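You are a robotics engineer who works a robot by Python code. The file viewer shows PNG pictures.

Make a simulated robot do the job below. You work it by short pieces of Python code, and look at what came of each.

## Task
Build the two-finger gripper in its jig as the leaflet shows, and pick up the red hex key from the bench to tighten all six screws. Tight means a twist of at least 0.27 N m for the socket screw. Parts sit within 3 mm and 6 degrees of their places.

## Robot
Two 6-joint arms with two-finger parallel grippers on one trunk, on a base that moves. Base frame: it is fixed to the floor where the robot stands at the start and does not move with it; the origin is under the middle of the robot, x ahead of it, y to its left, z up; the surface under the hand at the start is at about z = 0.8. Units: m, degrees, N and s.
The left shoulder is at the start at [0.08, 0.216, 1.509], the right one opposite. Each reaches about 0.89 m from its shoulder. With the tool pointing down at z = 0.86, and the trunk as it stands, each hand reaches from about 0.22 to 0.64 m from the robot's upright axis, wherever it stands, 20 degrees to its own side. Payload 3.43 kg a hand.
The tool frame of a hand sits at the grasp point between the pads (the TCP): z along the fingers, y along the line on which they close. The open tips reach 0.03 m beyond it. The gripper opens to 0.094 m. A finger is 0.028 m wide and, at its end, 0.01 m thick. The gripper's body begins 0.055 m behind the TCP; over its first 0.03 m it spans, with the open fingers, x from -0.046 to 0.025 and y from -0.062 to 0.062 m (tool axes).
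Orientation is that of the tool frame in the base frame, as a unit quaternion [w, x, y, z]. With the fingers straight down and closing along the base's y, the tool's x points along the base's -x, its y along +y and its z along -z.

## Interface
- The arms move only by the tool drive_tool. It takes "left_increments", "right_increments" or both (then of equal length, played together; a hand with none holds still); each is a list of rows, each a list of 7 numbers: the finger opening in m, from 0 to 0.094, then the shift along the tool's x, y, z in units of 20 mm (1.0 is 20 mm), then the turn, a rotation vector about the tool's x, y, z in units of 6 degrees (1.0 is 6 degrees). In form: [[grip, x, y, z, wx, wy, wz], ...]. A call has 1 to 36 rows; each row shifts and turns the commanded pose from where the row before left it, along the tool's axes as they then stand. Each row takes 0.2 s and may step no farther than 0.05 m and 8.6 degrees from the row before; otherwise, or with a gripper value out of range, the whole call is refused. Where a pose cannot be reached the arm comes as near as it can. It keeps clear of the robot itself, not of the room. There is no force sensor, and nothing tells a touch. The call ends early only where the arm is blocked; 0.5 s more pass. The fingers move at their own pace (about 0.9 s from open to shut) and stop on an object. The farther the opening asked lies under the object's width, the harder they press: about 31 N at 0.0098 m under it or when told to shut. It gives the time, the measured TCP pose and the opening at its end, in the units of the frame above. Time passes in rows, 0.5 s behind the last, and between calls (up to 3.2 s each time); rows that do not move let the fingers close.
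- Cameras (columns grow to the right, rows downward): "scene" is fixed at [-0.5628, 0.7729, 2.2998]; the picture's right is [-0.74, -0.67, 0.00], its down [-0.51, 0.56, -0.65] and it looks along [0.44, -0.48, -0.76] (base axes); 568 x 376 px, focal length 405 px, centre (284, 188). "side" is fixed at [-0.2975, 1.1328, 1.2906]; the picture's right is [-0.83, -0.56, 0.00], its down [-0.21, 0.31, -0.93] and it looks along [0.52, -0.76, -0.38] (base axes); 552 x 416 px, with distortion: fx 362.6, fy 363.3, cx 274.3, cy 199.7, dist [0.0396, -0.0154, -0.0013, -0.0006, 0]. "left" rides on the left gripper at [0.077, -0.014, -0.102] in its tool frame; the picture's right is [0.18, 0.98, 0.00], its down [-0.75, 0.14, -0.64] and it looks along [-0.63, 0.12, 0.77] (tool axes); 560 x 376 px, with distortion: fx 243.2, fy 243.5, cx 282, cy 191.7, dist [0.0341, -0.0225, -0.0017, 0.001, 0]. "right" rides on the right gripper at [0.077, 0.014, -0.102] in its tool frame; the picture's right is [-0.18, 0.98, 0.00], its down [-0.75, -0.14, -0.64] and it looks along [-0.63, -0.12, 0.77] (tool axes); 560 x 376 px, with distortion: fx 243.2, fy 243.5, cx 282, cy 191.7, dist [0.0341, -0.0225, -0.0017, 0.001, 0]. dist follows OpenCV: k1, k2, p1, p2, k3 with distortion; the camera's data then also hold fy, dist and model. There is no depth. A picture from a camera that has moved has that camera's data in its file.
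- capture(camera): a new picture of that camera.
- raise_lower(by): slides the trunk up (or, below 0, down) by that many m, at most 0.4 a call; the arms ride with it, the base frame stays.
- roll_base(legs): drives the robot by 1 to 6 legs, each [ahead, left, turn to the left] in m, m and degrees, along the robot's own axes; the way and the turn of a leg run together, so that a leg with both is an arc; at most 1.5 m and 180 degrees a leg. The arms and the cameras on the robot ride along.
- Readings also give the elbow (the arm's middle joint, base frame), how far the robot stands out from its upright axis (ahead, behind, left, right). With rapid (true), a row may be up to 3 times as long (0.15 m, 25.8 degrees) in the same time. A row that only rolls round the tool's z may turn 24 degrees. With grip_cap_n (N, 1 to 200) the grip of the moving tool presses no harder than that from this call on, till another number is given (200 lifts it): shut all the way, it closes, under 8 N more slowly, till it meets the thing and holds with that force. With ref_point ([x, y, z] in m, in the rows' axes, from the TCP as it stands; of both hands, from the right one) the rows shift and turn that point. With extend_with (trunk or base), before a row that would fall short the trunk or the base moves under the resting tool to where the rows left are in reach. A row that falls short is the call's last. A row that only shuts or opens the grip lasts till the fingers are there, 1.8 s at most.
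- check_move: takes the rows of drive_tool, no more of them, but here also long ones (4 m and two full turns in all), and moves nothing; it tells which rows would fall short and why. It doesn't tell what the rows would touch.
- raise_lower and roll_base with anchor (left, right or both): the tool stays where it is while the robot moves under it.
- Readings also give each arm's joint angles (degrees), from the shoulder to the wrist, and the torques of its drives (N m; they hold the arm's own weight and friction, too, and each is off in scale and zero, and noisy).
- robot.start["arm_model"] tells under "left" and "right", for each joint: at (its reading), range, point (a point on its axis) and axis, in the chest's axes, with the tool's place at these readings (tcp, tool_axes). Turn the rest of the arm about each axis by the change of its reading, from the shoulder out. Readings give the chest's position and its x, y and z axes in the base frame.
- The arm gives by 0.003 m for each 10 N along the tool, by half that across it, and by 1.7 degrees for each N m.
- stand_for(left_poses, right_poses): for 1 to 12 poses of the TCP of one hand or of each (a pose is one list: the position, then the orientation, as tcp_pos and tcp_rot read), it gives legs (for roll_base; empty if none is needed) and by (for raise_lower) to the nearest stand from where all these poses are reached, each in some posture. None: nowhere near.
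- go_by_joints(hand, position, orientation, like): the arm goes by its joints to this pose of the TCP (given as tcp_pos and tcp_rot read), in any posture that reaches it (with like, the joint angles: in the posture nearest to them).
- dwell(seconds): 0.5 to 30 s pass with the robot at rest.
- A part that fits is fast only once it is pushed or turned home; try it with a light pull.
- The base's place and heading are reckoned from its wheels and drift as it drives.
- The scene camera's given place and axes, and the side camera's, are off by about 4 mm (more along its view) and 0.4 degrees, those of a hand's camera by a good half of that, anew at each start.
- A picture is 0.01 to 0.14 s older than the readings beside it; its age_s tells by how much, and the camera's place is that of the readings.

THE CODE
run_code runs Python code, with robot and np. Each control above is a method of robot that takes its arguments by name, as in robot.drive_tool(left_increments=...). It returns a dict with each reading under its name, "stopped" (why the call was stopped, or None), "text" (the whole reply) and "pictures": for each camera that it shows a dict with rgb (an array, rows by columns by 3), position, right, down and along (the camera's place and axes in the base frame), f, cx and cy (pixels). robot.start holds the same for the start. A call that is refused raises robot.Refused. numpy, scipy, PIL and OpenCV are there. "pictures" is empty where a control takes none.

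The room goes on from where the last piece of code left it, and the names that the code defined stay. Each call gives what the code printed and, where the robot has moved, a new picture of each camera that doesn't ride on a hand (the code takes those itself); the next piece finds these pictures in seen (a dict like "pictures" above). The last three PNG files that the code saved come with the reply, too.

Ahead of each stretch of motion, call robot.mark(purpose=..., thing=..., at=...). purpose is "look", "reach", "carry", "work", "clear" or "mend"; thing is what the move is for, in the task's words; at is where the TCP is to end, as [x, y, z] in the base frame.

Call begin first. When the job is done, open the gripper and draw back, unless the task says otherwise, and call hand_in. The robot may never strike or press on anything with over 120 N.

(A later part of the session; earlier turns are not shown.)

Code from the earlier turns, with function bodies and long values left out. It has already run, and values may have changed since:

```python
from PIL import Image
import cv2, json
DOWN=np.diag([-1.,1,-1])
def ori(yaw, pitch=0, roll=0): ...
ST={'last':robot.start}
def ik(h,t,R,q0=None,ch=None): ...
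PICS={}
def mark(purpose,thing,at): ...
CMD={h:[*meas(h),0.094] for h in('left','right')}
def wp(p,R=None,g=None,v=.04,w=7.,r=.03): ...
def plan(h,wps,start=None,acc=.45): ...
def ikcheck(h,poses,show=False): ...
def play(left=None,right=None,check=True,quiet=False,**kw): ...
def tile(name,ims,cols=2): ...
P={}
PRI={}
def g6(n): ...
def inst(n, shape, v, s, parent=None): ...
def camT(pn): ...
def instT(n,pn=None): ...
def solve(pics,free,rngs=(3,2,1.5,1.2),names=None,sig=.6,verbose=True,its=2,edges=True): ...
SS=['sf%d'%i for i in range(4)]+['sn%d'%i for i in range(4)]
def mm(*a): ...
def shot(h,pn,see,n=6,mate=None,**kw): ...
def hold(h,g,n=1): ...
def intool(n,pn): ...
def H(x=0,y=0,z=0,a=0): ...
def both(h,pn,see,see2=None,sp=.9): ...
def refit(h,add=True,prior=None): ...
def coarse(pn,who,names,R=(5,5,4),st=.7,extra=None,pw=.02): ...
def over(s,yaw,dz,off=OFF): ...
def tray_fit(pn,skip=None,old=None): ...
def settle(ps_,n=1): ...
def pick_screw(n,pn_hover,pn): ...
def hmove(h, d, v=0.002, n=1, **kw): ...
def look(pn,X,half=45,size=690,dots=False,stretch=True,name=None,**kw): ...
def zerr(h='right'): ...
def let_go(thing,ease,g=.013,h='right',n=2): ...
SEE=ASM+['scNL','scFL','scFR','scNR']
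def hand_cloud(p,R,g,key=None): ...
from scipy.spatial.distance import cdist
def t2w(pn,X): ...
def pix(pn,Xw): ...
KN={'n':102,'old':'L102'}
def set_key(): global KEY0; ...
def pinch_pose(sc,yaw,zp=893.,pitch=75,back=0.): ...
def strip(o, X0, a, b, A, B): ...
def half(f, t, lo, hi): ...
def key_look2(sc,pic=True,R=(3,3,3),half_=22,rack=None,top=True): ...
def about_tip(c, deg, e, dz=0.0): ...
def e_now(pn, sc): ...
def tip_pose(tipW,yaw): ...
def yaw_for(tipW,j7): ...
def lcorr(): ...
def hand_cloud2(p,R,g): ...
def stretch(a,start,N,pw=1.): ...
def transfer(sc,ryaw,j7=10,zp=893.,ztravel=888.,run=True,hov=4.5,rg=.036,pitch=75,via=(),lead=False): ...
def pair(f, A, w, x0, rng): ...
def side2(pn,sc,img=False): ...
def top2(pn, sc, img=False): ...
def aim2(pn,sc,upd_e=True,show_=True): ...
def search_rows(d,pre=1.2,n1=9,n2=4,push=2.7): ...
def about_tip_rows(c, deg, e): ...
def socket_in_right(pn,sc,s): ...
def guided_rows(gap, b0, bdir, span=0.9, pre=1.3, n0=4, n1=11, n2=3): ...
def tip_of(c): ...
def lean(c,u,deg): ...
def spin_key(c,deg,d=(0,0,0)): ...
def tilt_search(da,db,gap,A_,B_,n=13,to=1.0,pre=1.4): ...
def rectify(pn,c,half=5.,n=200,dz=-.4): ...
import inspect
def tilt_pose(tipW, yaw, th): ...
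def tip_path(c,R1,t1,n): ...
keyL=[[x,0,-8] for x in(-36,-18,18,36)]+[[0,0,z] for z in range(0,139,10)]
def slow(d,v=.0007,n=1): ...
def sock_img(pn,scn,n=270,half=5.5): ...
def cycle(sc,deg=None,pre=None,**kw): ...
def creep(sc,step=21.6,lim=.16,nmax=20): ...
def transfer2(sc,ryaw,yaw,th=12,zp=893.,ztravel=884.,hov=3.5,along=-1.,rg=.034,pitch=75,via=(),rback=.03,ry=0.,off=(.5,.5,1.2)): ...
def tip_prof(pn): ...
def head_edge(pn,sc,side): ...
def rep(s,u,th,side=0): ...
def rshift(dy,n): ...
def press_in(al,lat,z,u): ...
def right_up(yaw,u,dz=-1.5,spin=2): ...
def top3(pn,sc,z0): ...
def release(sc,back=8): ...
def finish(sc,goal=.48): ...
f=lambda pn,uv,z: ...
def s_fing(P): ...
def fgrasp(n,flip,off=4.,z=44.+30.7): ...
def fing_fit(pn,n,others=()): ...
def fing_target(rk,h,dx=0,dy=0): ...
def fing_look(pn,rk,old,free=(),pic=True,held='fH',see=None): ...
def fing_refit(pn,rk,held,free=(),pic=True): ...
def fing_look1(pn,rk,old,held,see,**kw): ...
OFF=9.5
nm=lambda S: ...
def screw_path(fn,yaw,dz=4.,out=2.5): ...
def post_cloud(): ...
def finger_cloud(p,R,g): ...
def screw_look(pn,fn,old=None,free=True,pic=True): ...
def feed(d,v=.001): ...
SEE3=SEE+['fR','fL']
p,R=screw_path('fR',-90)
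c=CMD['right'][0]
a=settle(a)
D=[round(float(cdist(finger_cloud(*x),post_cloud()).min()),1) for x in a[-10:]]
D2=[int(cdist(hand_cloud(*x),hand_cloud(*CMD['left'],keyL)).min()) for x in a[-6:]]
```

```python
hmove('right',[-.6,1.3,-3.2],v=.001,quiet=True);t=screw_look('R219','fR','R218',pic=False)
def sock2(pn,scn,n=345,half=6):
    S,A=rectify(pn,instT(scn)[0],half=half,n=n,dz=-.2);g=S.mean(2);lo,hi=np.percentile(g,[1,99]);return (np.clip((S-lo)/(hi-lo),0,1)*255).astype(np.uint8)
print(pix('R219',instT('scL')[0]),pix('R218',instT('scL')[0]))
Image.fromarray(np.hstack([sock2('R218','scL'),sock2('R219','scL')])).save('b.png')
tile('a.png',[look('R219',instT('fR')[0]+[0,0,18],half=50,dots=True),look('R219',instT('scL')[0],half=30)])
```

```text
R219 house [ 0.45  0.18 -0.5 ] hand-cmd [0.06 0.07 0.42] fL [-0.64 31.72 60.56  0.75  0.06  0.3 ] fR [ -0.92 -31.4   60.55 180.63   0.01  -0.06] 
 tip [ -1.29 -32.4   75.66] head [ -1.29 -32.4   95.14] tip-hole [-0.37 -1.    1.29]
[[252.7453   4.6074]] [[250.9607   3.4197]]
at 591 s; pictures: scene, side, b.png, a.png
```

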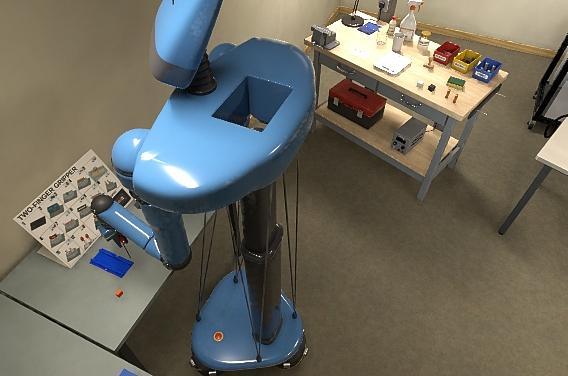

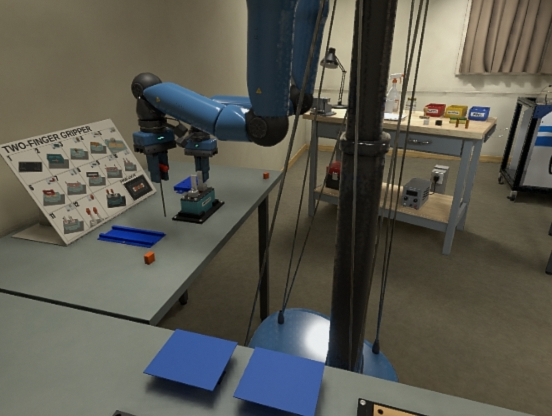

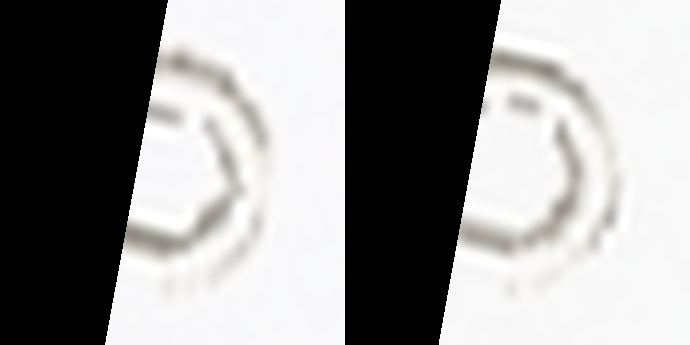

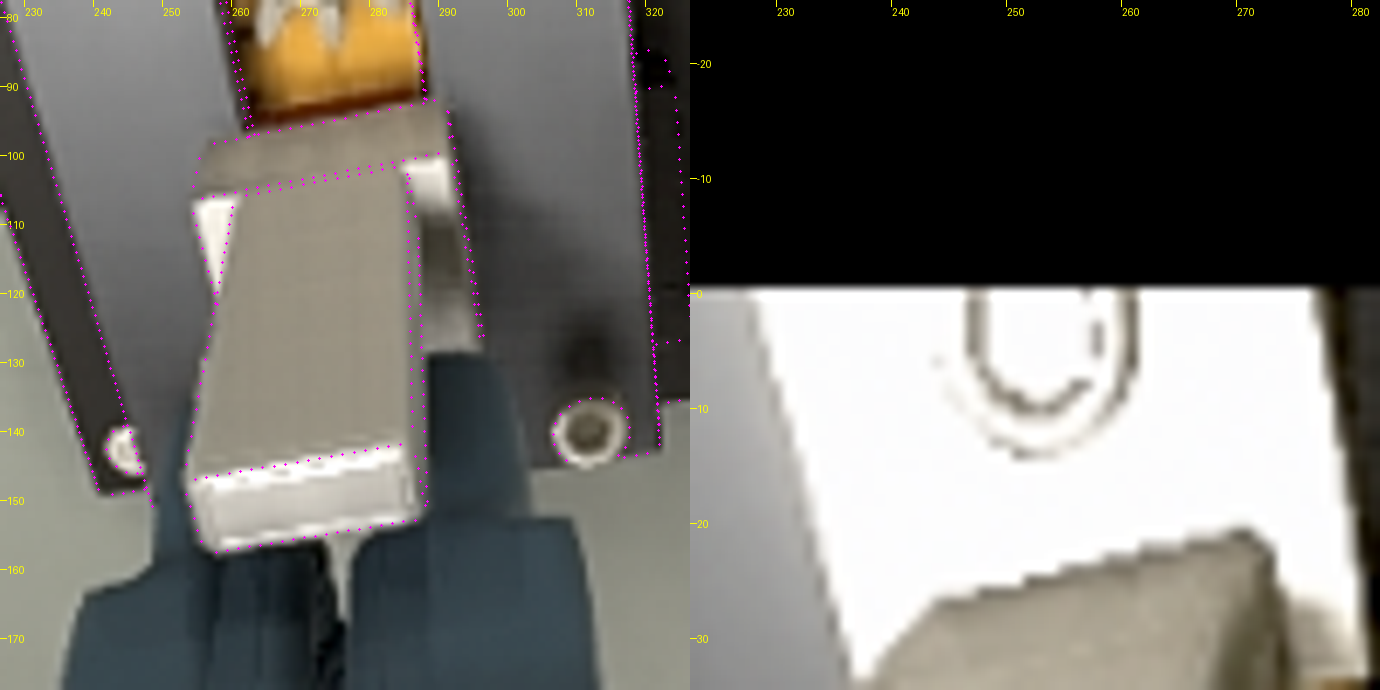

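```python
hmove('right',[.3,.7,-.6],v=.0005,quiet=True);t=screw_look('R220','fR','R219',pic=False)
```

```text
R220 house [ 0.55  0.2  -0.46] hand-cmd [-0.01  0.12 -0.64] fL [-0.62 31.74 60.56  1.08  0.06  0.35] fR [ -1.03 -31.4   60.54 180.21  -0.    -0.09] 
 tip [ -1.24 -31.66  74.  ] head [ -1.22 -31.66  93.48] tip-hole [-0.22 -0.26 -0.37]
at 592 s; pictures: scene, side
```

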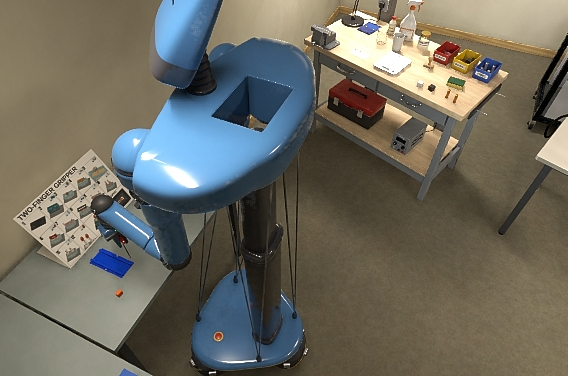

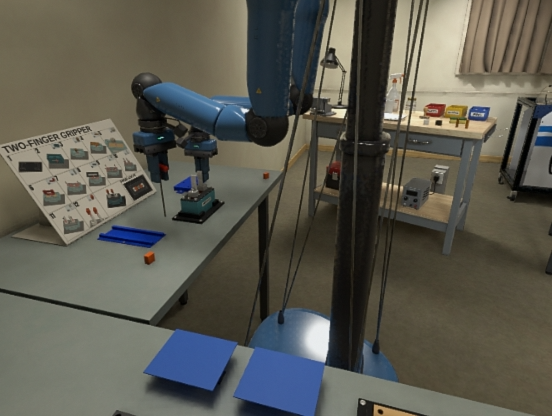

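```python
Z0=zerr();c=CMD['right'][0];Rh=instT('house')[1]
play(right=settle(plan('right',[wp(c+Rh@mm(.15,.05,-1.3),v=.0008,r=0),wp(c+Rh@mm(.8,-.1,-3.4),v=.001)])),quiet=True);e=zerr()-Z0;print('deflection',round(e,2))
if e<1.4:e=feed([0,0,-3.8])
if e<1.4:e=feed([0,0,-5.2],v=.0015)
t=screw_look('R221','fR','R220')
```

```text
deflection -0.5
deflection -1.40 [8.06 6.75]
deflection 2.00 [5.84 5.67]
R221 house [ 0.57  0.2  -0.39] hand-cmd [ 0.9  -0.01  0.56] fL [-0.68 31.39 60.56  0.82 -0.1   0.27] fR [ -0.29 -31.2   60.59 180.06   0.07  -0.13] 
 tip [  0.45 -31.88  62.79] head [  0.46 -31.89  82.27] tip-hole [  0.74  -0.68 -11.62]
at 595 s; pictures: scene, side, a.png
```

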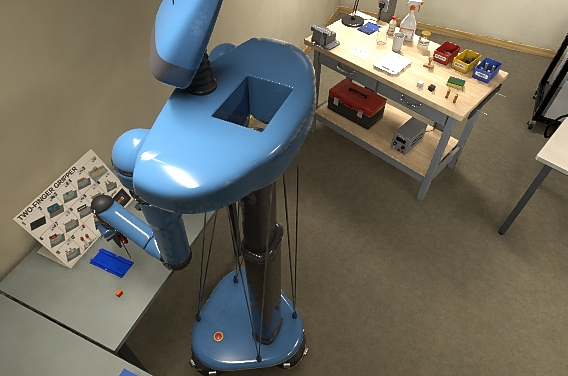

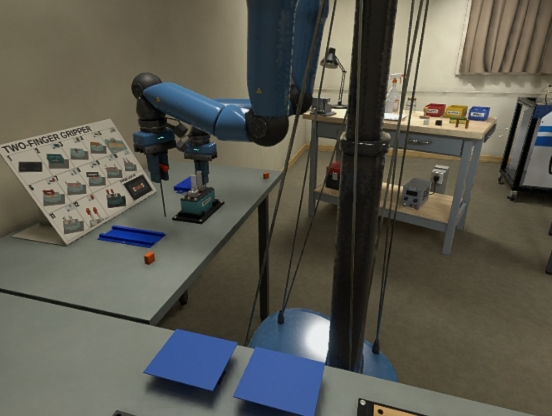

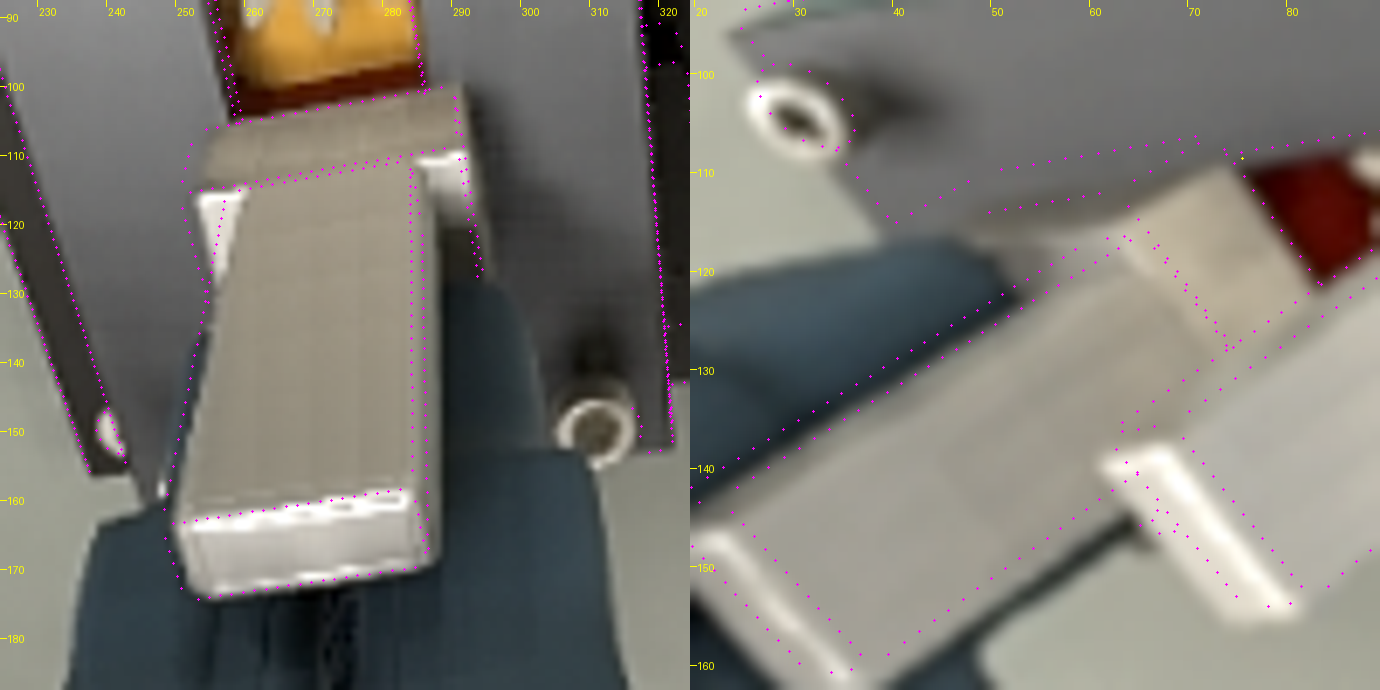

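```python
for k,v in zip('xyz',[.5,-31.8,82.6]):P['scR.'+k]=v
P['fR.x']=.5;P['fR.y']=-31.7
def asm_cloud():
    Hh=instT('house');X=np.array([[x,y,z] for x in(-30,-15,0,15,30) for y in range(-60,61,10) for z in(10,35,56)]+[[x,y,75] for x in(-12,0,12) for y in(-43,-32,-20,20,32,43)]+[[0,32,83],[0,-32,83]],float)
    return np.vstack([X@Hh[1].T+Hh[0],post_cloud()])
c=[CMD['right'][0]+mm(0,0,1.4),CMD['right'][1],.016];pp,Rp=pinch_pose('scL',53,949,84)
aR=plan('right',[wp(c[0]+mm(0,-2.5,12),v=.008,r=.004),wp(c[0]+mm(0,-30,32),ori(-84),v=.02,r=.02),wp(mm(362,-75,972),ori(-5,18),g=.034,v=.04,w=8.2,r=.03),wp(pp-Rp[:,2]*.04+mm(0,0,6),Rp,v=.03,w=8.2,r=.012),wp(pp,v=.01)],start=c)
aR=settle(aR);print(len(aR),ikcheck('right',aR))
q=np.array(ST['last']['right_joint angles']);Q=[]
for x in aR:q=ik('right',x[0],x[1],q)[0];Q.append(np.round(q))
print(np.array(Q)[::2].astype(int).tolist())
print([int(cdist(np.vstack([hand_cloud(*x),finger_cloud(*x)]),asm_cloud()).min()) for x in aR])
```

```text
29 3.7447948548270765e-12
[[-29, -1, 0, 94, 0, -93, 119], [-26, -2, 0, 99, 0, -97, 113], [-26, -4, 0, 102, -2, -97, 101], [-28, -6, 0, 105, -6, -96, 86], [-30, -9, 0, 108, -8, -94, 73], [-32, -12, 0, 112, -10, -89, 59], [-34, -17, 0, 115, -12, -79, 48], [-34, -23, 0, 117, -12, -65, 37], [-33, -28, 0, 115, -9, -45, 25], [-29, -31, 0, 110, 8, -25, 1], [-22, -30, 0, 102, 74, -18, -73], [-15, -26, 0, 92, 107, -36, -116], [-15, -23, 0, 86, 113, -41, -125], [-19, -20, 0, 83, 117, -38, -127], [-20, -19, 0, 82, 118, -37, -128]]
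[4, 7, 20, 25, 26, 24, 23, 23, 22, 21, 20, 21, 21, 21, 20, 21, 22, 22, 24, 17, 11, 11, 13, 15, 15, 11, 9, 8, 8]
at 595 s; pictures: none, as the robot has not moved
```

```python
pp,Rp=pinch_pose('scL',53,950,84)
aR=plan('right',[wp(c[0]+mm(0,-2.5,12),v=.008,r=.004),wp(c[0]+mm(0,-30,34),ori(-82),v=.02,r=.02),wp(mm(378,-85,985),ori(25,12),g=.034,v=.04,w=8.3,r=.015),wp(mm(362,-50,980),ori(52,50),v=.04,w=8.3,r=.012),wp(pp-Rp[:,2]*.03+mm(0,0,6),Rp,v=.03,w=8.3,r=.012),wp(pp,v=.01)],start=c)
aR=settle(aR);print(len(aR),ikcheck('right',aR))
q=np.array(ST['last']['right_joint angles']);Q=[]
for x in aR:q=ik('right',x[0],x[1],q)[0];Q.append(np.round(q))
print(np.array(Q)[::2,4:].astype(int).tolist())
print([int(cdist(np.vstack([hand_cloud(*x),finger_cloud(*x)]),asm_cloud()).min()) for x in aR])
TIPT=np.array([-.2,.3,-137.4]);set_key();sc='scL';TH=11
q,u=tilt_pose(instT(sc)[0]+[0,0,3.8]+np.array([.8,.6,1.2]),18,TH);q[0]=q[0]+mm(u*-1.);cl=CMD['left'];t0=tip_of(cl);t1=tip_of(q)
T=plan('left',[wp(mm(t0[0]-2,t0[1]-50,905),v=.025,r=.03),wp(mm(t1[0],t1[1]+8,902),q[1],v=.02,r=.008),wp(mm(t1),v=.003)],start=[mm(t0),cl[1],cl[2]])
bL0=settle([[p-mm(R@DOWN@TIPT),R,g] for p,R,g in T]);wl=len(aR)-len(bL0)-6;bL=hold('left',0,wl)+bL0;print(len(bL0),ikcheck('left',bL))
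keyC=lambda x:np.array(keyL+[[0,0,z] for z in range(5,139,10)],float)@x[1].T+x[0]*1e3
print([int(cdist(np.vstack([hand_cloud2(*aR[min(i,len(aR)-1)]),finger_cloud(*aR[min(i,len(aR)-1)])]),hand_cloud(*bL[min(i,len(bL)-1)],keyL)).min()) for i in range(len(aR))])
print([round(float(cdist(keyC(x),asm_cloud()).min()),1) for x in bL0])
p0,R0=tip_pose(instT(sc)[0]-[0,0,6.5],0);print('regrip',[int(cdist(np.vstack([hand_cloud2(pp,Rp,.004),finger_cloud(pp,Rp,.004)]),hand_cloud(p0,ori(y),.094)).min()) for y in range(0,360,20)])
```

```text
31 1.2196287520220664e-11
[[0, -93, 119], [0, -97, 113], [-1, -98, 99], [-2, -97, 83], [-3, -96, 67], [-3, -95, 51], [-3, -94, 34], [-1, -91, 17], [2, -85, 0], [10, -72, -16], [24, -57, -36], [49, -46, -64], [84, -39, -98], [111, -40, -122], [117, -38, -127], [118, -37, -128]]
[4, 7, 19, 24, 25, 25, 23, 22, 23, 23, 25, 27, 30, 34, 35, 35, 35, 34, 35, 35, 34, 32, 25, 17, 16, 17, 17, 13, 10, 9, 9]
15 6.546400653970625e-12
[125, 127, 138, 139, 134, 129, 125, 122, 122, 124, 122, 115, 97, 83, 68, 56, 36, 26, 30, 24, 28, 33, 30, 23, 19, 13, 10, 10, 10, 9, 9]
[116.3, 101.7, 87.5, 74.1, 61.7, 51.2, 37.9, 27.1, 20.4, 16.0, 13.8, 11.4, 9.0, 7.1, 7.1]
regrip [17, 22, 30, 31, 24, 17, 16, 16, 14, 17, 22, 30, 31, 24, 17, 16, 16, 14]
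at 595 s; pictures: none, as the robot has not moved
```

```python
let_go('screw',1.4,g=.016);mark('carry','red hex key',bL[-1][0]);play(left=bL,right=aR,quiet=True,grip_cap_n=200);refit('left');refit('right');KN['obs_same']=False
SEE=SEE+['fR','fL'] if 'fR' not in SEE else SEE
for n in('fL','fR'):PRI[n+'.x']=(P[n+'.x'],1.);PRI[n+'.y']=(P[n+'.y'],1.)
s=key_look2(sc,R=(4,4,4),top=False,rack=['fL','fR']);rep(s,u,TH);pn='L%d'%KN['n'];print(g6('fL').round(2),g6('fR').round(2),s['a'],socket_in_right(pn,sc,s))
tile('b.png',[look(pn,instT(sc)[0],half=60,dots=True),look(pn+'o',instT(sc)[0],half=110,dots=True)])
```

```text
code46:21: RuntimeWarning: Mean of empty slice.
  sc.append((g/(g+6)).mean(1))
numpy/_core/_methods.py:136: RuntimeWarning: invalid value encountered in divide
  ret = um.true_divide(
L191 direct [0.82 1.14 3.12] side {'dx': -1.8, 'xh': 0.1, 'wh': 8.5, 'ws': 3.8, 'top': 82.75, 'gap': 4.95} tip-cmd [-1.09  0.65 -1.7 ] cmdtip [1.92 0.49 4.82] J7 54.1 T [ 7.55  7.09 -0.02] w 0.0157 0.0337
along -1.14 lat(fit) -0.83 lat(side) -2.23 z 3.12 dx -1.80
[-1.25 31.07 60.66  2.43  0.03  0.06] [  0.98 -31.92  60.44 178.62  -0.06   0.06] [ 0.7307 -0.6827  0.    ] [ 3.918   1.25   23.7401]
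at 602 s; pictures: scene, side, a.png, b.png
```

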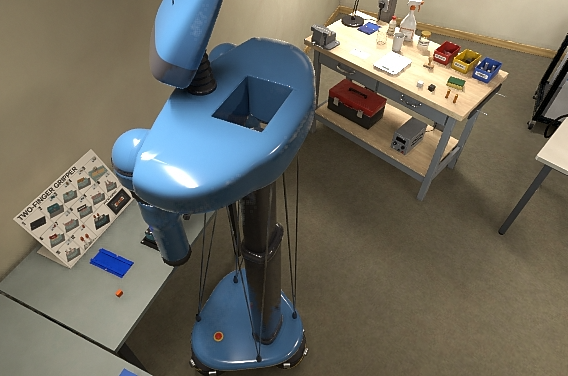

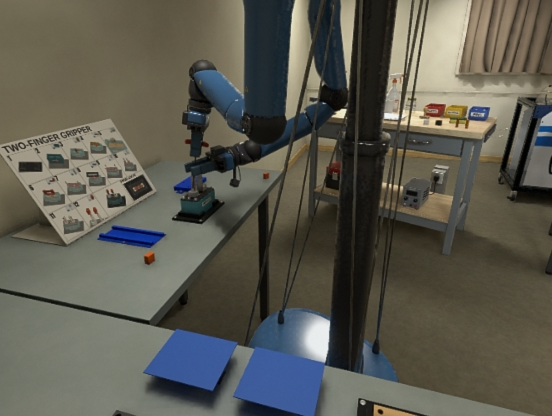

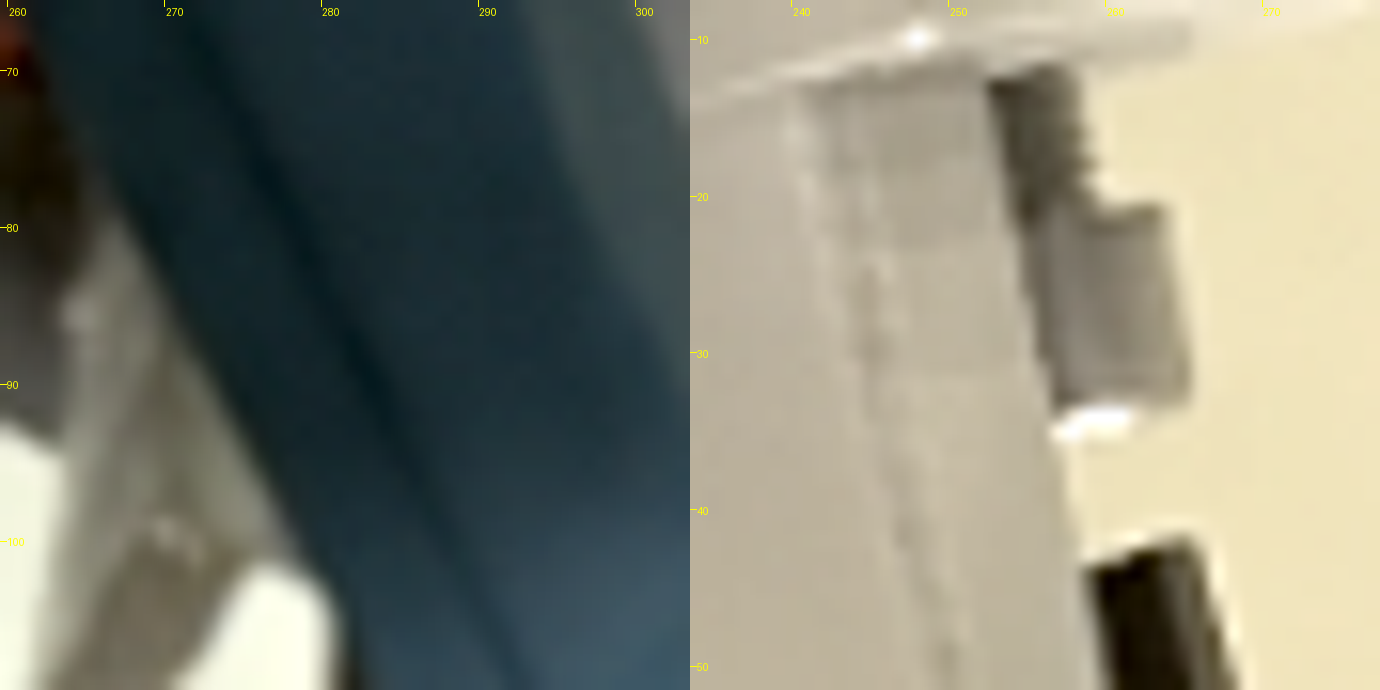

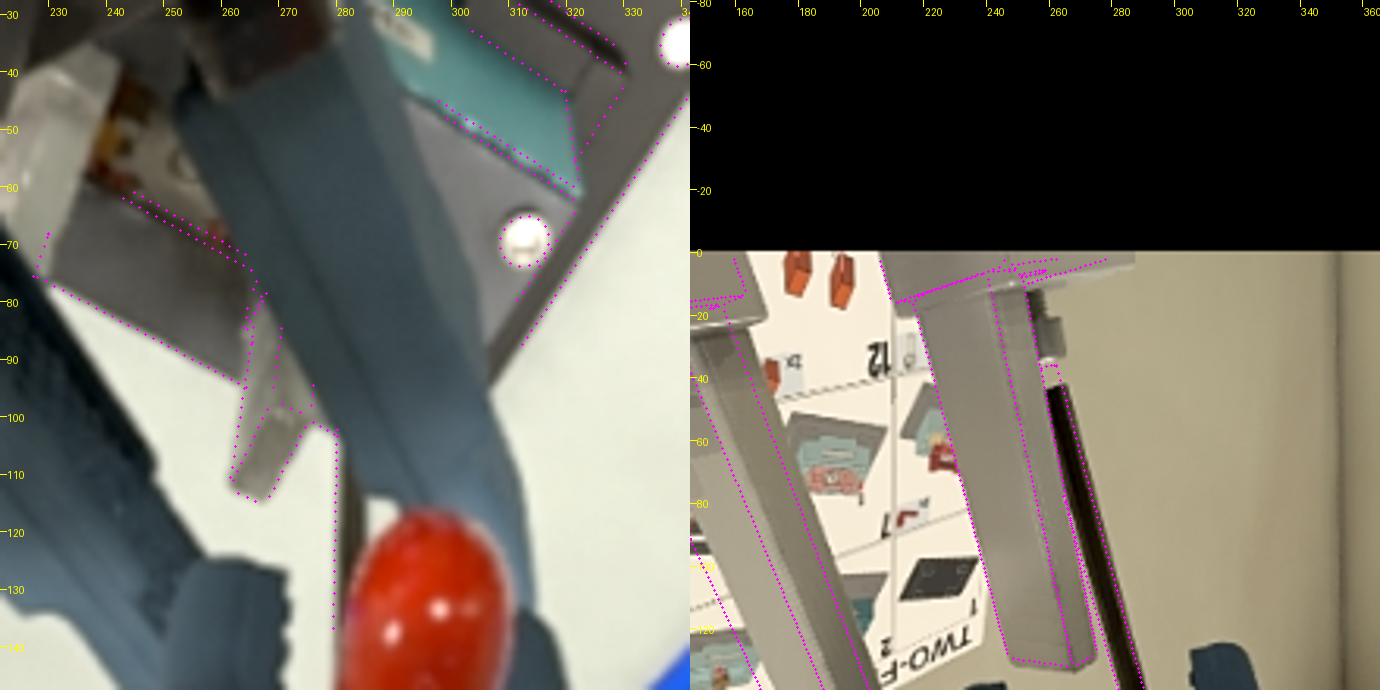

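```python
KN['n']=230
play(right=hold('right',.08),quiet=True,check=False)
def key_look3(sc,th,u,side=-1,hw=2.22,pic=True,free=()):
    KN['n']+=1;pn='L%d'%KN['n'];old=KN['old'];o=pn+'o';both('left',pn,SEE+['key'],sp=1.3);fix=['house','jig','cover'];set_key()
    if KN['obs_same']:
        for k in 'xyzabc':P[o+'.'+k]=P[old+'o.'+k]
    else:coarse(o,o,['fL','fR'],R=(3,3,4.5),st=.5)
    coarse(pn,pn,fix,R=(3,3,3),st=.6);solve([pn],[pn,'house'],rngs=(2,),names=fix,verbose=False)
    solve([o],[o],rngs=(2,1.5),names=['fL','fR'],verbose=False)
    solve([pn,o],[pn,o,'house']+list(free),rngs=(2,1.5,1.2),names=[x for x in SEE if x!=sc],verbose=False);PICS[pn]['houseT']=instT('house');KN['old']=pn;KN['obs_same']=True
    s=side3(pn,sc,th,u,side,hw);dd=t2w(pn,TIPT)-instT(sc)[0];w=np.array([-u[1],u[0],0]);c=PICS[pn]['cmd'];et=t2w(pn,TIPT)-(c[0]*1e3+c[1]@DOWN@TIPT);r=ST['last']
    print(pn,'fit along %.2f lat %.2f z %.2f (on a %.2f)'%(dd@u,dd@w,dd[2],dd@s['a']),'| side',{k:round(float(v),2) for k,v in s.items() if k!='a'},'| tip-cmd',et.round(2),'J7',r['left_joint angles'][6],'T',np.array(r['left_joint torques'])[[1,3,6]],'w',r['left_gripper_width'],r['right_gripper_width'])
    if pic:X=instT(sc)[0];tile('a.png',[look(pn,X,half=22),look(o,X+[0,0,2],half=24)])
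    s['dd']=dd;return s
def side3(pn,sc,th,u,side=-1,hw=2.22):
    o=pn+'o';c=instT(sc)[0];v=(c-camT(o)[0])*[1,1,0];D=np.linalg.norm(v);v/=D;a=np.array([v[1],-v[0],0]);up=np.array([0,0,1.]);el=(c[2]-camT(o)[0][2])/D
    A=np.arange(-10,10.01,.05);B=np.arange(-8,16.01,.05);S=strip(o,c,a,up,A,B);t=t2w(pn,TIPT)-c
    rng=lambda x,m:(x-m,x+m)
    eh=half(S[(B>-3.2)&(B<-1.4)].mean(0),A,*rng(side*4.07,1.6))[0];xh=eh-side*4.07
    b0=max(t[2],0)+3.;sl=np.tan(np.radians(th))*(u@a);es=half(S[(B>b0)&(B<b0+4)].mean(0),A,*rng(t@a+sl*5+side*hw,1.9))[0];xs=es-side*hw-sl*(b0+2-t[2])
    m=(A-xh)*side;zt=half(S[:,(m>2.7)&(m<3.5)].mean(1),B,-2.2,2.2)[0]-abs(el)*2.5
    m=(A-xs)*side;zk,gk=half(S[:,(m>.2)&(m<1.3)].mean(1),B,max(zt+.9,t[2]-2.5),max(zt+1.5,t[2]+2.5))
    return dict(a=a,dx=xs-xh,xh=xh,top=g6(sc)[2]+zt,gap=zk-zt+.1,gk=gk)
KN['obs_same']=False;s=key_look3(sc,TH,u,free=['fL','fR']);pn='L%d'%KN['n'];print(g6('fL').round(2),g6('fR').round(2),s['a'],socket_in_right(pn,sc,s))
tile('b.png',[look(pn,instT(sc)[0],half=60,dots=True),look(pn+'o',instT(sc)[0]+[0,0,20],half=70,dots=True)])
```

```text
L231 fit along -0.90 lat -0.80 z 3.20 (on a -0.27) | side {'dx': -0.98, 'xh': -0.17, 'top': 82.75, 'gap': 3.52, 'gk': 427.47} | tip-cmd [-1.36  0.6  -1.62] J7 54.1 T [ 6.96  7.14 -0.04] w 0.0157 0.0798
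[-0.71 31.34 60.55  1.1   0.09  0.04] [  0.45 -31.19  60.55 179.14   0.02  -0.09] [ 0.7309 -0.6825  0.    ] [ 3.7532  1.3923 25.2915]
at 603 s; pictures: scene, side, a.png, b.png
```

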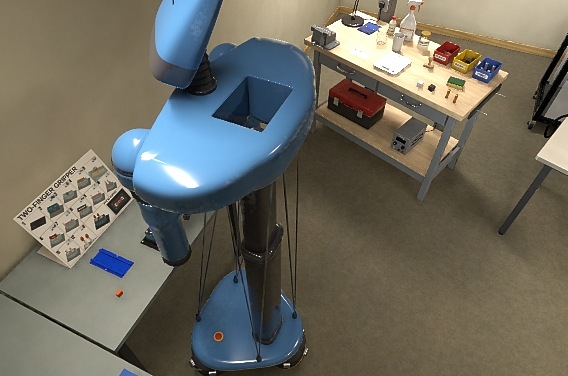

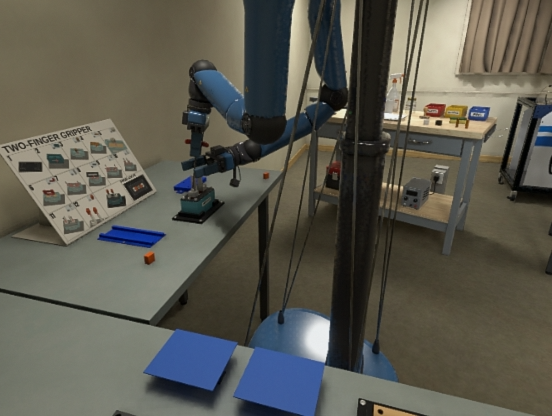

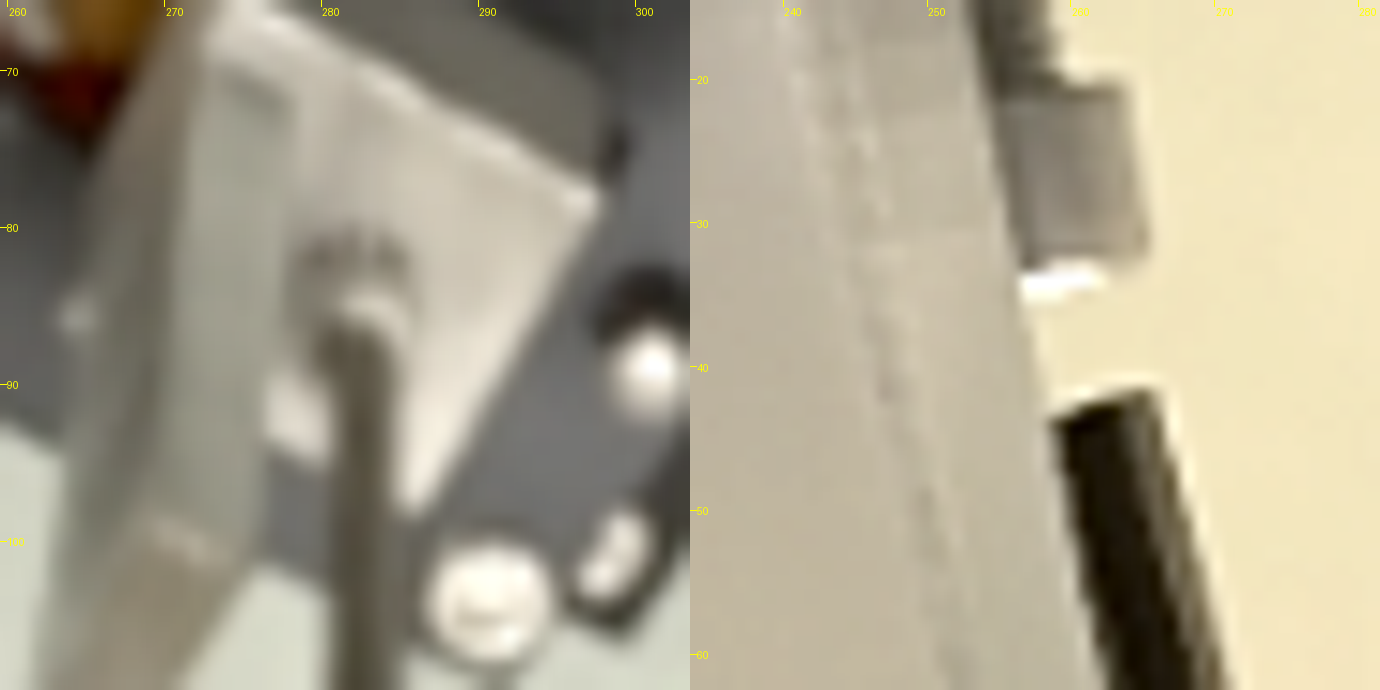

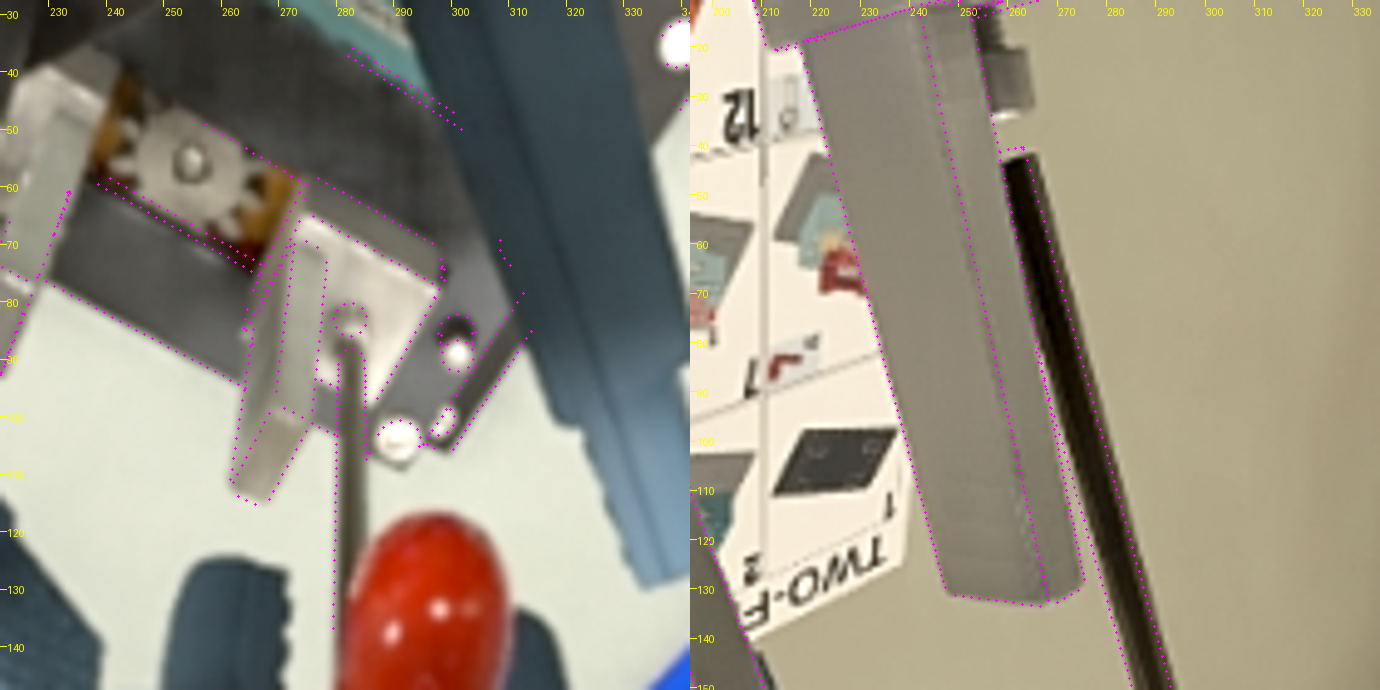

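```python
def left_detail(pn,sc):
    G=PICS[pn]['rgb'].astype(float).mean(2);print('    ',np.arange(276,290));print(np.c_[np.arange(79,96),G[79:96,276:290].round(0)].astype(int))
    X=instT(sc)[0];uu=(camT(pn)[0]-X)*[1,1,0];uu/=np.linalg.norm(uu);print('tip',[pix(pn,t2w(pn,TIPT+[x,0,0]))[0].round(2) for x in(0,-1.7)],'shaft',pix(pn,t2w(pn,TIPT+[0,0,25]))[0].round(2),G[104:109,278:288].mean(0).round(0),'head',pix(pn,X)[0].round(2),pix(pn,X+uu*4.1)[0].round(2),'hole',pix(pn,X-[0,0,8.3]+uu*2.6)[0].round(2))
np.set_printoptions(linewidth=200);left_detail(pn,sc)
o=pn+'o';c=instT(sc)[0];A=np.arange(-10,10.01,.04);B=np.arange(-10,14.01,.04);S=strip(o,c,s['a'],np.array([0,0,1.]),A,B)[::-1];S=np.clip((S-S.min())/(S.max()-S.min())*255,0,255).astype(np.uint8).copy()
for x in range(-8,9,2):cv2.line(S,(int((x+10)/.04),0),(int((x+10)/.04),10),(255,0,0),1)
cv2.line(S,(250,0),(250,600),(255,0,0),1);cv2.line(S,(0,350),(500,350),(255,0,0),1);Image.fromarray(S).save('a.png')
```

```text
[276 277 278 279 280 281 282 283 284 285 286 287 288 289]
[[ 79 118 121 115 114 118 122 126 133 136 143 147 149 149 146]
 [ 80 117 119 110 107 107 108 104 119 122 138 145 148 149 148]
 [ 81 116 117 104  94  84  89  88 107  98 115 137 146 149 148]
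 [ 82 115 116  95  79  70  79  85  95  85  94 126 143 147 146]
 [ 83 113 113  90  80  79  84  93 102  99 100 124 142 147 146]
 [ 84 112 110  88  84  86  94 113 126 122 114 124 143 149 149]
 [ 85 112 108  89  84  86 100 131 148 152 137 126 144 152 150]
 [ 86 113 106  91  83  76  77  97 114 139 150 135 147 156 158]
 [ 87 112 108  98  85  66  56  66  73 106 142 143 155 163 166]
 [ 88 112 112 104  87  61  51  55  57  81 124 147 162 167 169]
 [ 89 111 120 118  95  70  55  54  56  73 113 147 164 169 172]
 [ 90 114 137 139 116  94  65  54  56  71 110 151 169 174 175]
 [ 91 116 148 155 142 118  75  54  54  72 118 162 176 178 173]
 [ 92 115 151 163 158 135  82  52  52  73 124 168 182 182 165]
 [ 93 113 146 163 163 140  84  50  50  74 126 170 184 181 148]
 [ 94 101 105 128 146 133  82  51  51  74 127 173 185 168 122]
 [ 95  97  80  86 104 104  72  53  51  75 130 179 182 138  92]]
tip [array([282.64,  90.55]), array([282.99,  88.69])] shaft [282.68 100.16] [164. 161. 126.  71.  46.  50.  63.  74.  86. 109.] head [282.1   87.73] [282.39  83.46] hole [282.57  80.67]
at 603 s; pictures: a.png
```

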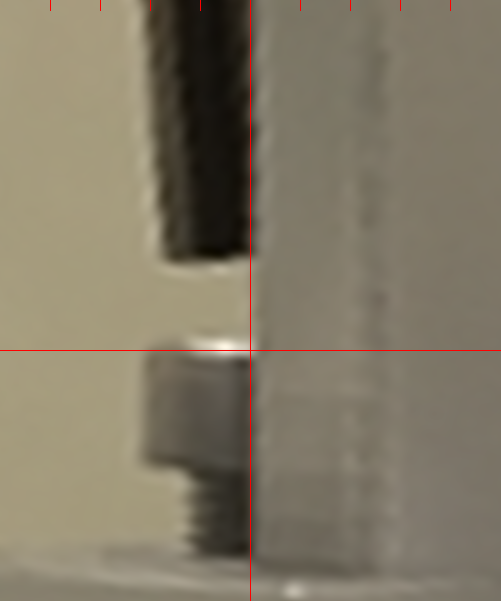

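```python
w_=np.array([-u[1],u[0],0]);P['scL.y']-=.6;P['scL.x']+=.2
mark('work','socket screw of the left finger',CMD['left'][0]+mm(0,0,-7))
play(left=slow(w_*1.25+[0,0,-2.5],v=.0006),quiet=True);s=key_look3(sc,TH,u)
```

```text
L232 fit along -0.49 lat -0.38 z 1.97 (on a -0.10) | side {'dx': -0.31, 'xh': -0.7, 'top': 82.76, 'gap': 2.18, 'gk': 383.77} | tip-cmd [-1.6   0.59 -0.35] J7 54.3 T [ 8.21  6.93 -0.06] w 0.0157 0.0798
at 605 s; pictures: scene, side, a.png
```

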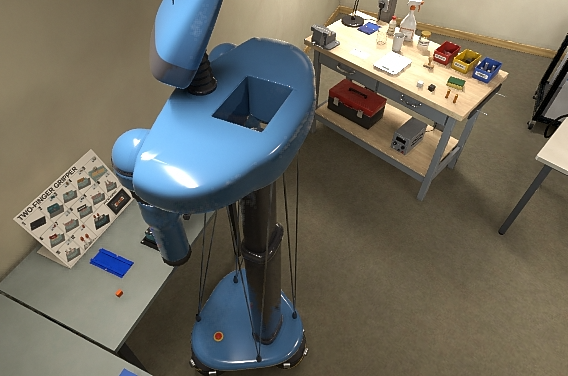

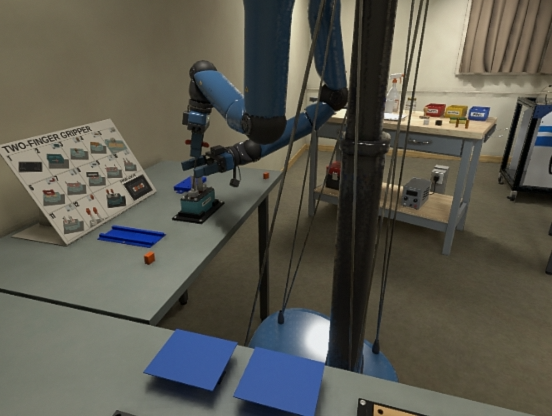

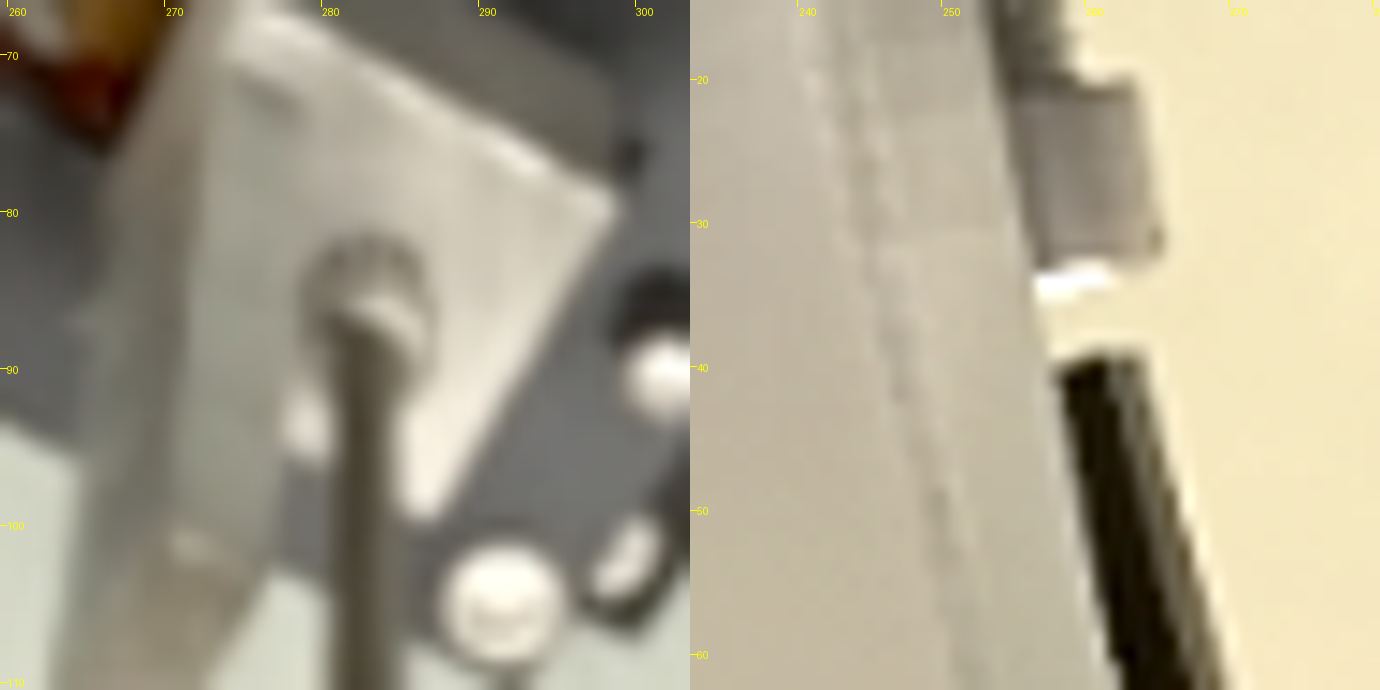

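```python
play(left=slow(w_*.2+u*-.35+[0,0,-1.3],v=.0005),quiet=True);s=key_look3(sc,TH,u)
```

```text
L233 fit along -1.16 lat -0.34 z 1.14 (on a 0.26) | side {'dx': 0.07, 'xh': -0.68, 'top': 82.7, 'gap': 1.4, 'gk': 457.65} | tip-cmd [-1.42  0.94  0.12] J7 54.2 T [ 7.91  7.07 -0.04] w 0.0157 0.0798
at 606 s; pictures: scene, side, a.png
```

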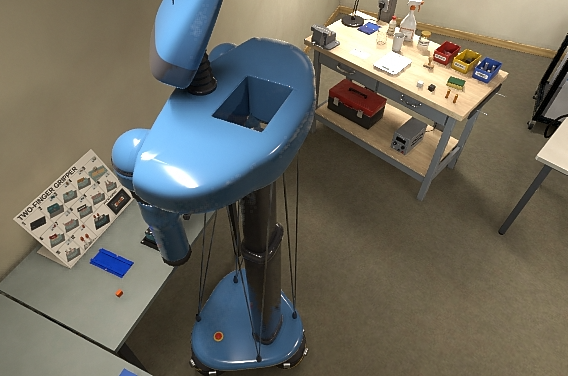

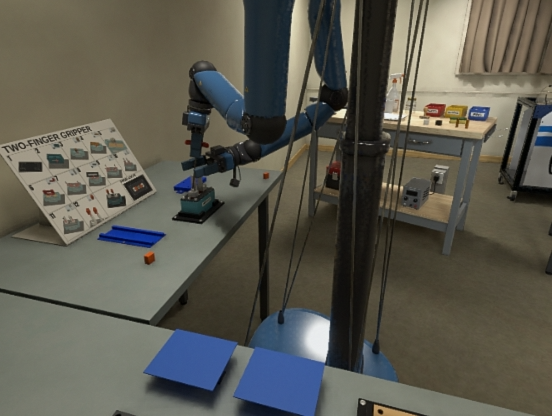

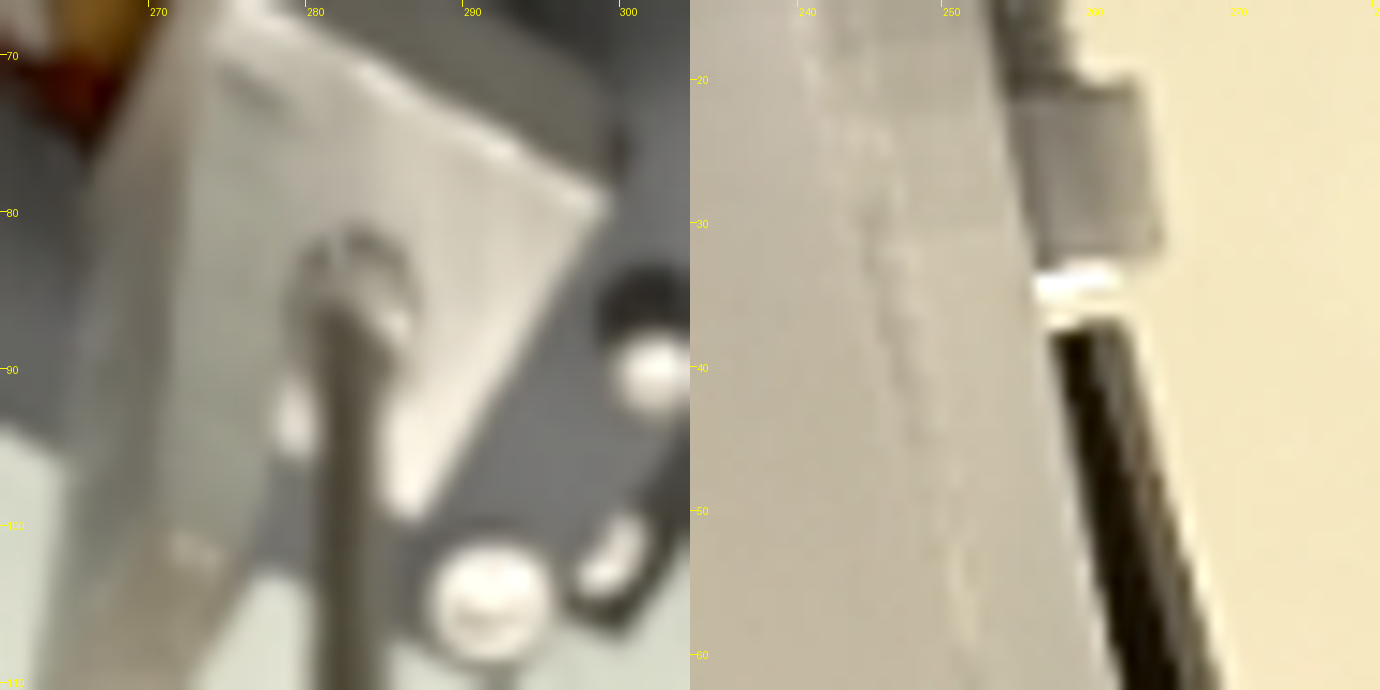

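```python
play(left=slow(w_*.2+u*.3+[0,0,-1.6],v=.0005),quiet=True);s=key_look3(sc,TH,u)
```

```text
L234 fit along -0.55 lat 0.05 z 0.03 (on a 0.31) | side {'dx': 2.81, 'xh': -0.76, 'top': 82.66, 'gap': 1.23, 'gk': 7.02} | tip-cmd [-1.59  0.55  0.6 ] J7 54.5 T [5.64 5.13 0.02] w 0.0157 0.0798
at 607 s; pictures: scene, side, a.png
```

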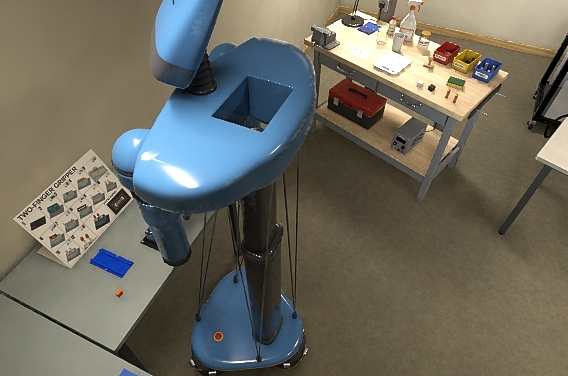

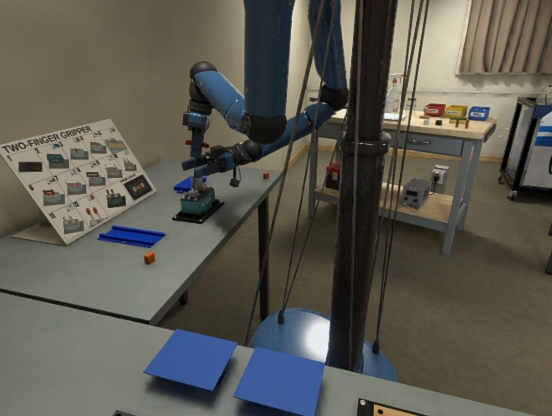

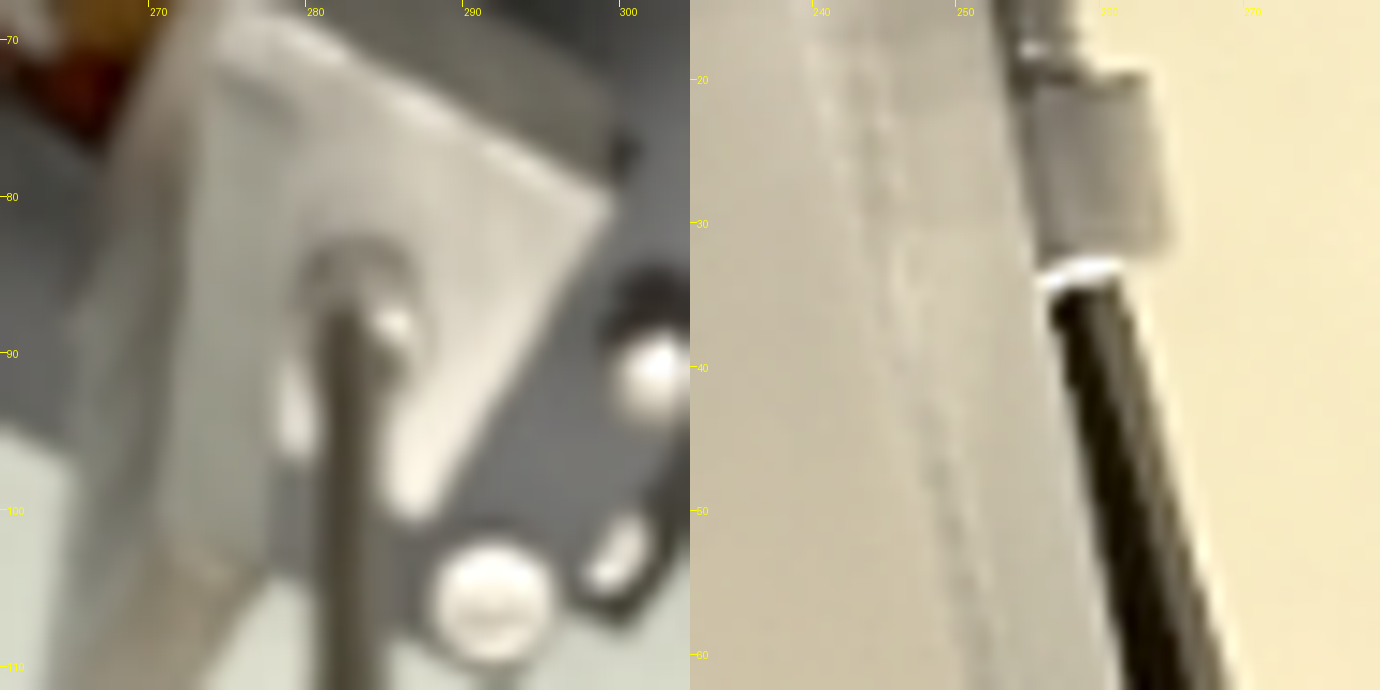

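```python
src=inspect.getsource(side3).replace("rng(t@a+sl*5+side*hw,1.9)","rng(t@a+xh+sl*5+side*hw,1.3)");exec(src)
print(side3('L234',sc,TH,u))
c=CMD['left'];a=plan('left',[wp(c[0]+mm(u*.3+[0,0,-.5]),v=.0005,r=0),wp(c[0]+mm(u*2.0+[0,0,-1.1]),v=.0006,r=0),wp(c[0]+mm(u*2.1+[0,0,-1.8]),v=.0006)])
play(left=settle(a),quiet=True);s=key_look3(sc,TH,u)
```

```text
{'a': array([ 0.7257, -0.688 ,  0.    ]), 'dx': np.float64(0.17956986885613002), 'xh': np.float64(-0.7638439661299863), 'top': np.float64(82.66230719221493), 'gap': np.float64(1.1189983895790478), 'gk': np.float64(38.05290222167915)}
L235 fit along -0.18 lat 0.78 z -0.04 (on a 0.78) | side {'dx': 0.17, 'xh': -0.76, 'top': 82.68, 'gap': 1.08, 'gk': 32.75} | tip-cmd [0.26 0.47 2.33] J7 55.0 T [3.99 4.27 0.01] w 0.0157 0.0798
at 608 s; pictures: scene, side, a.png
```

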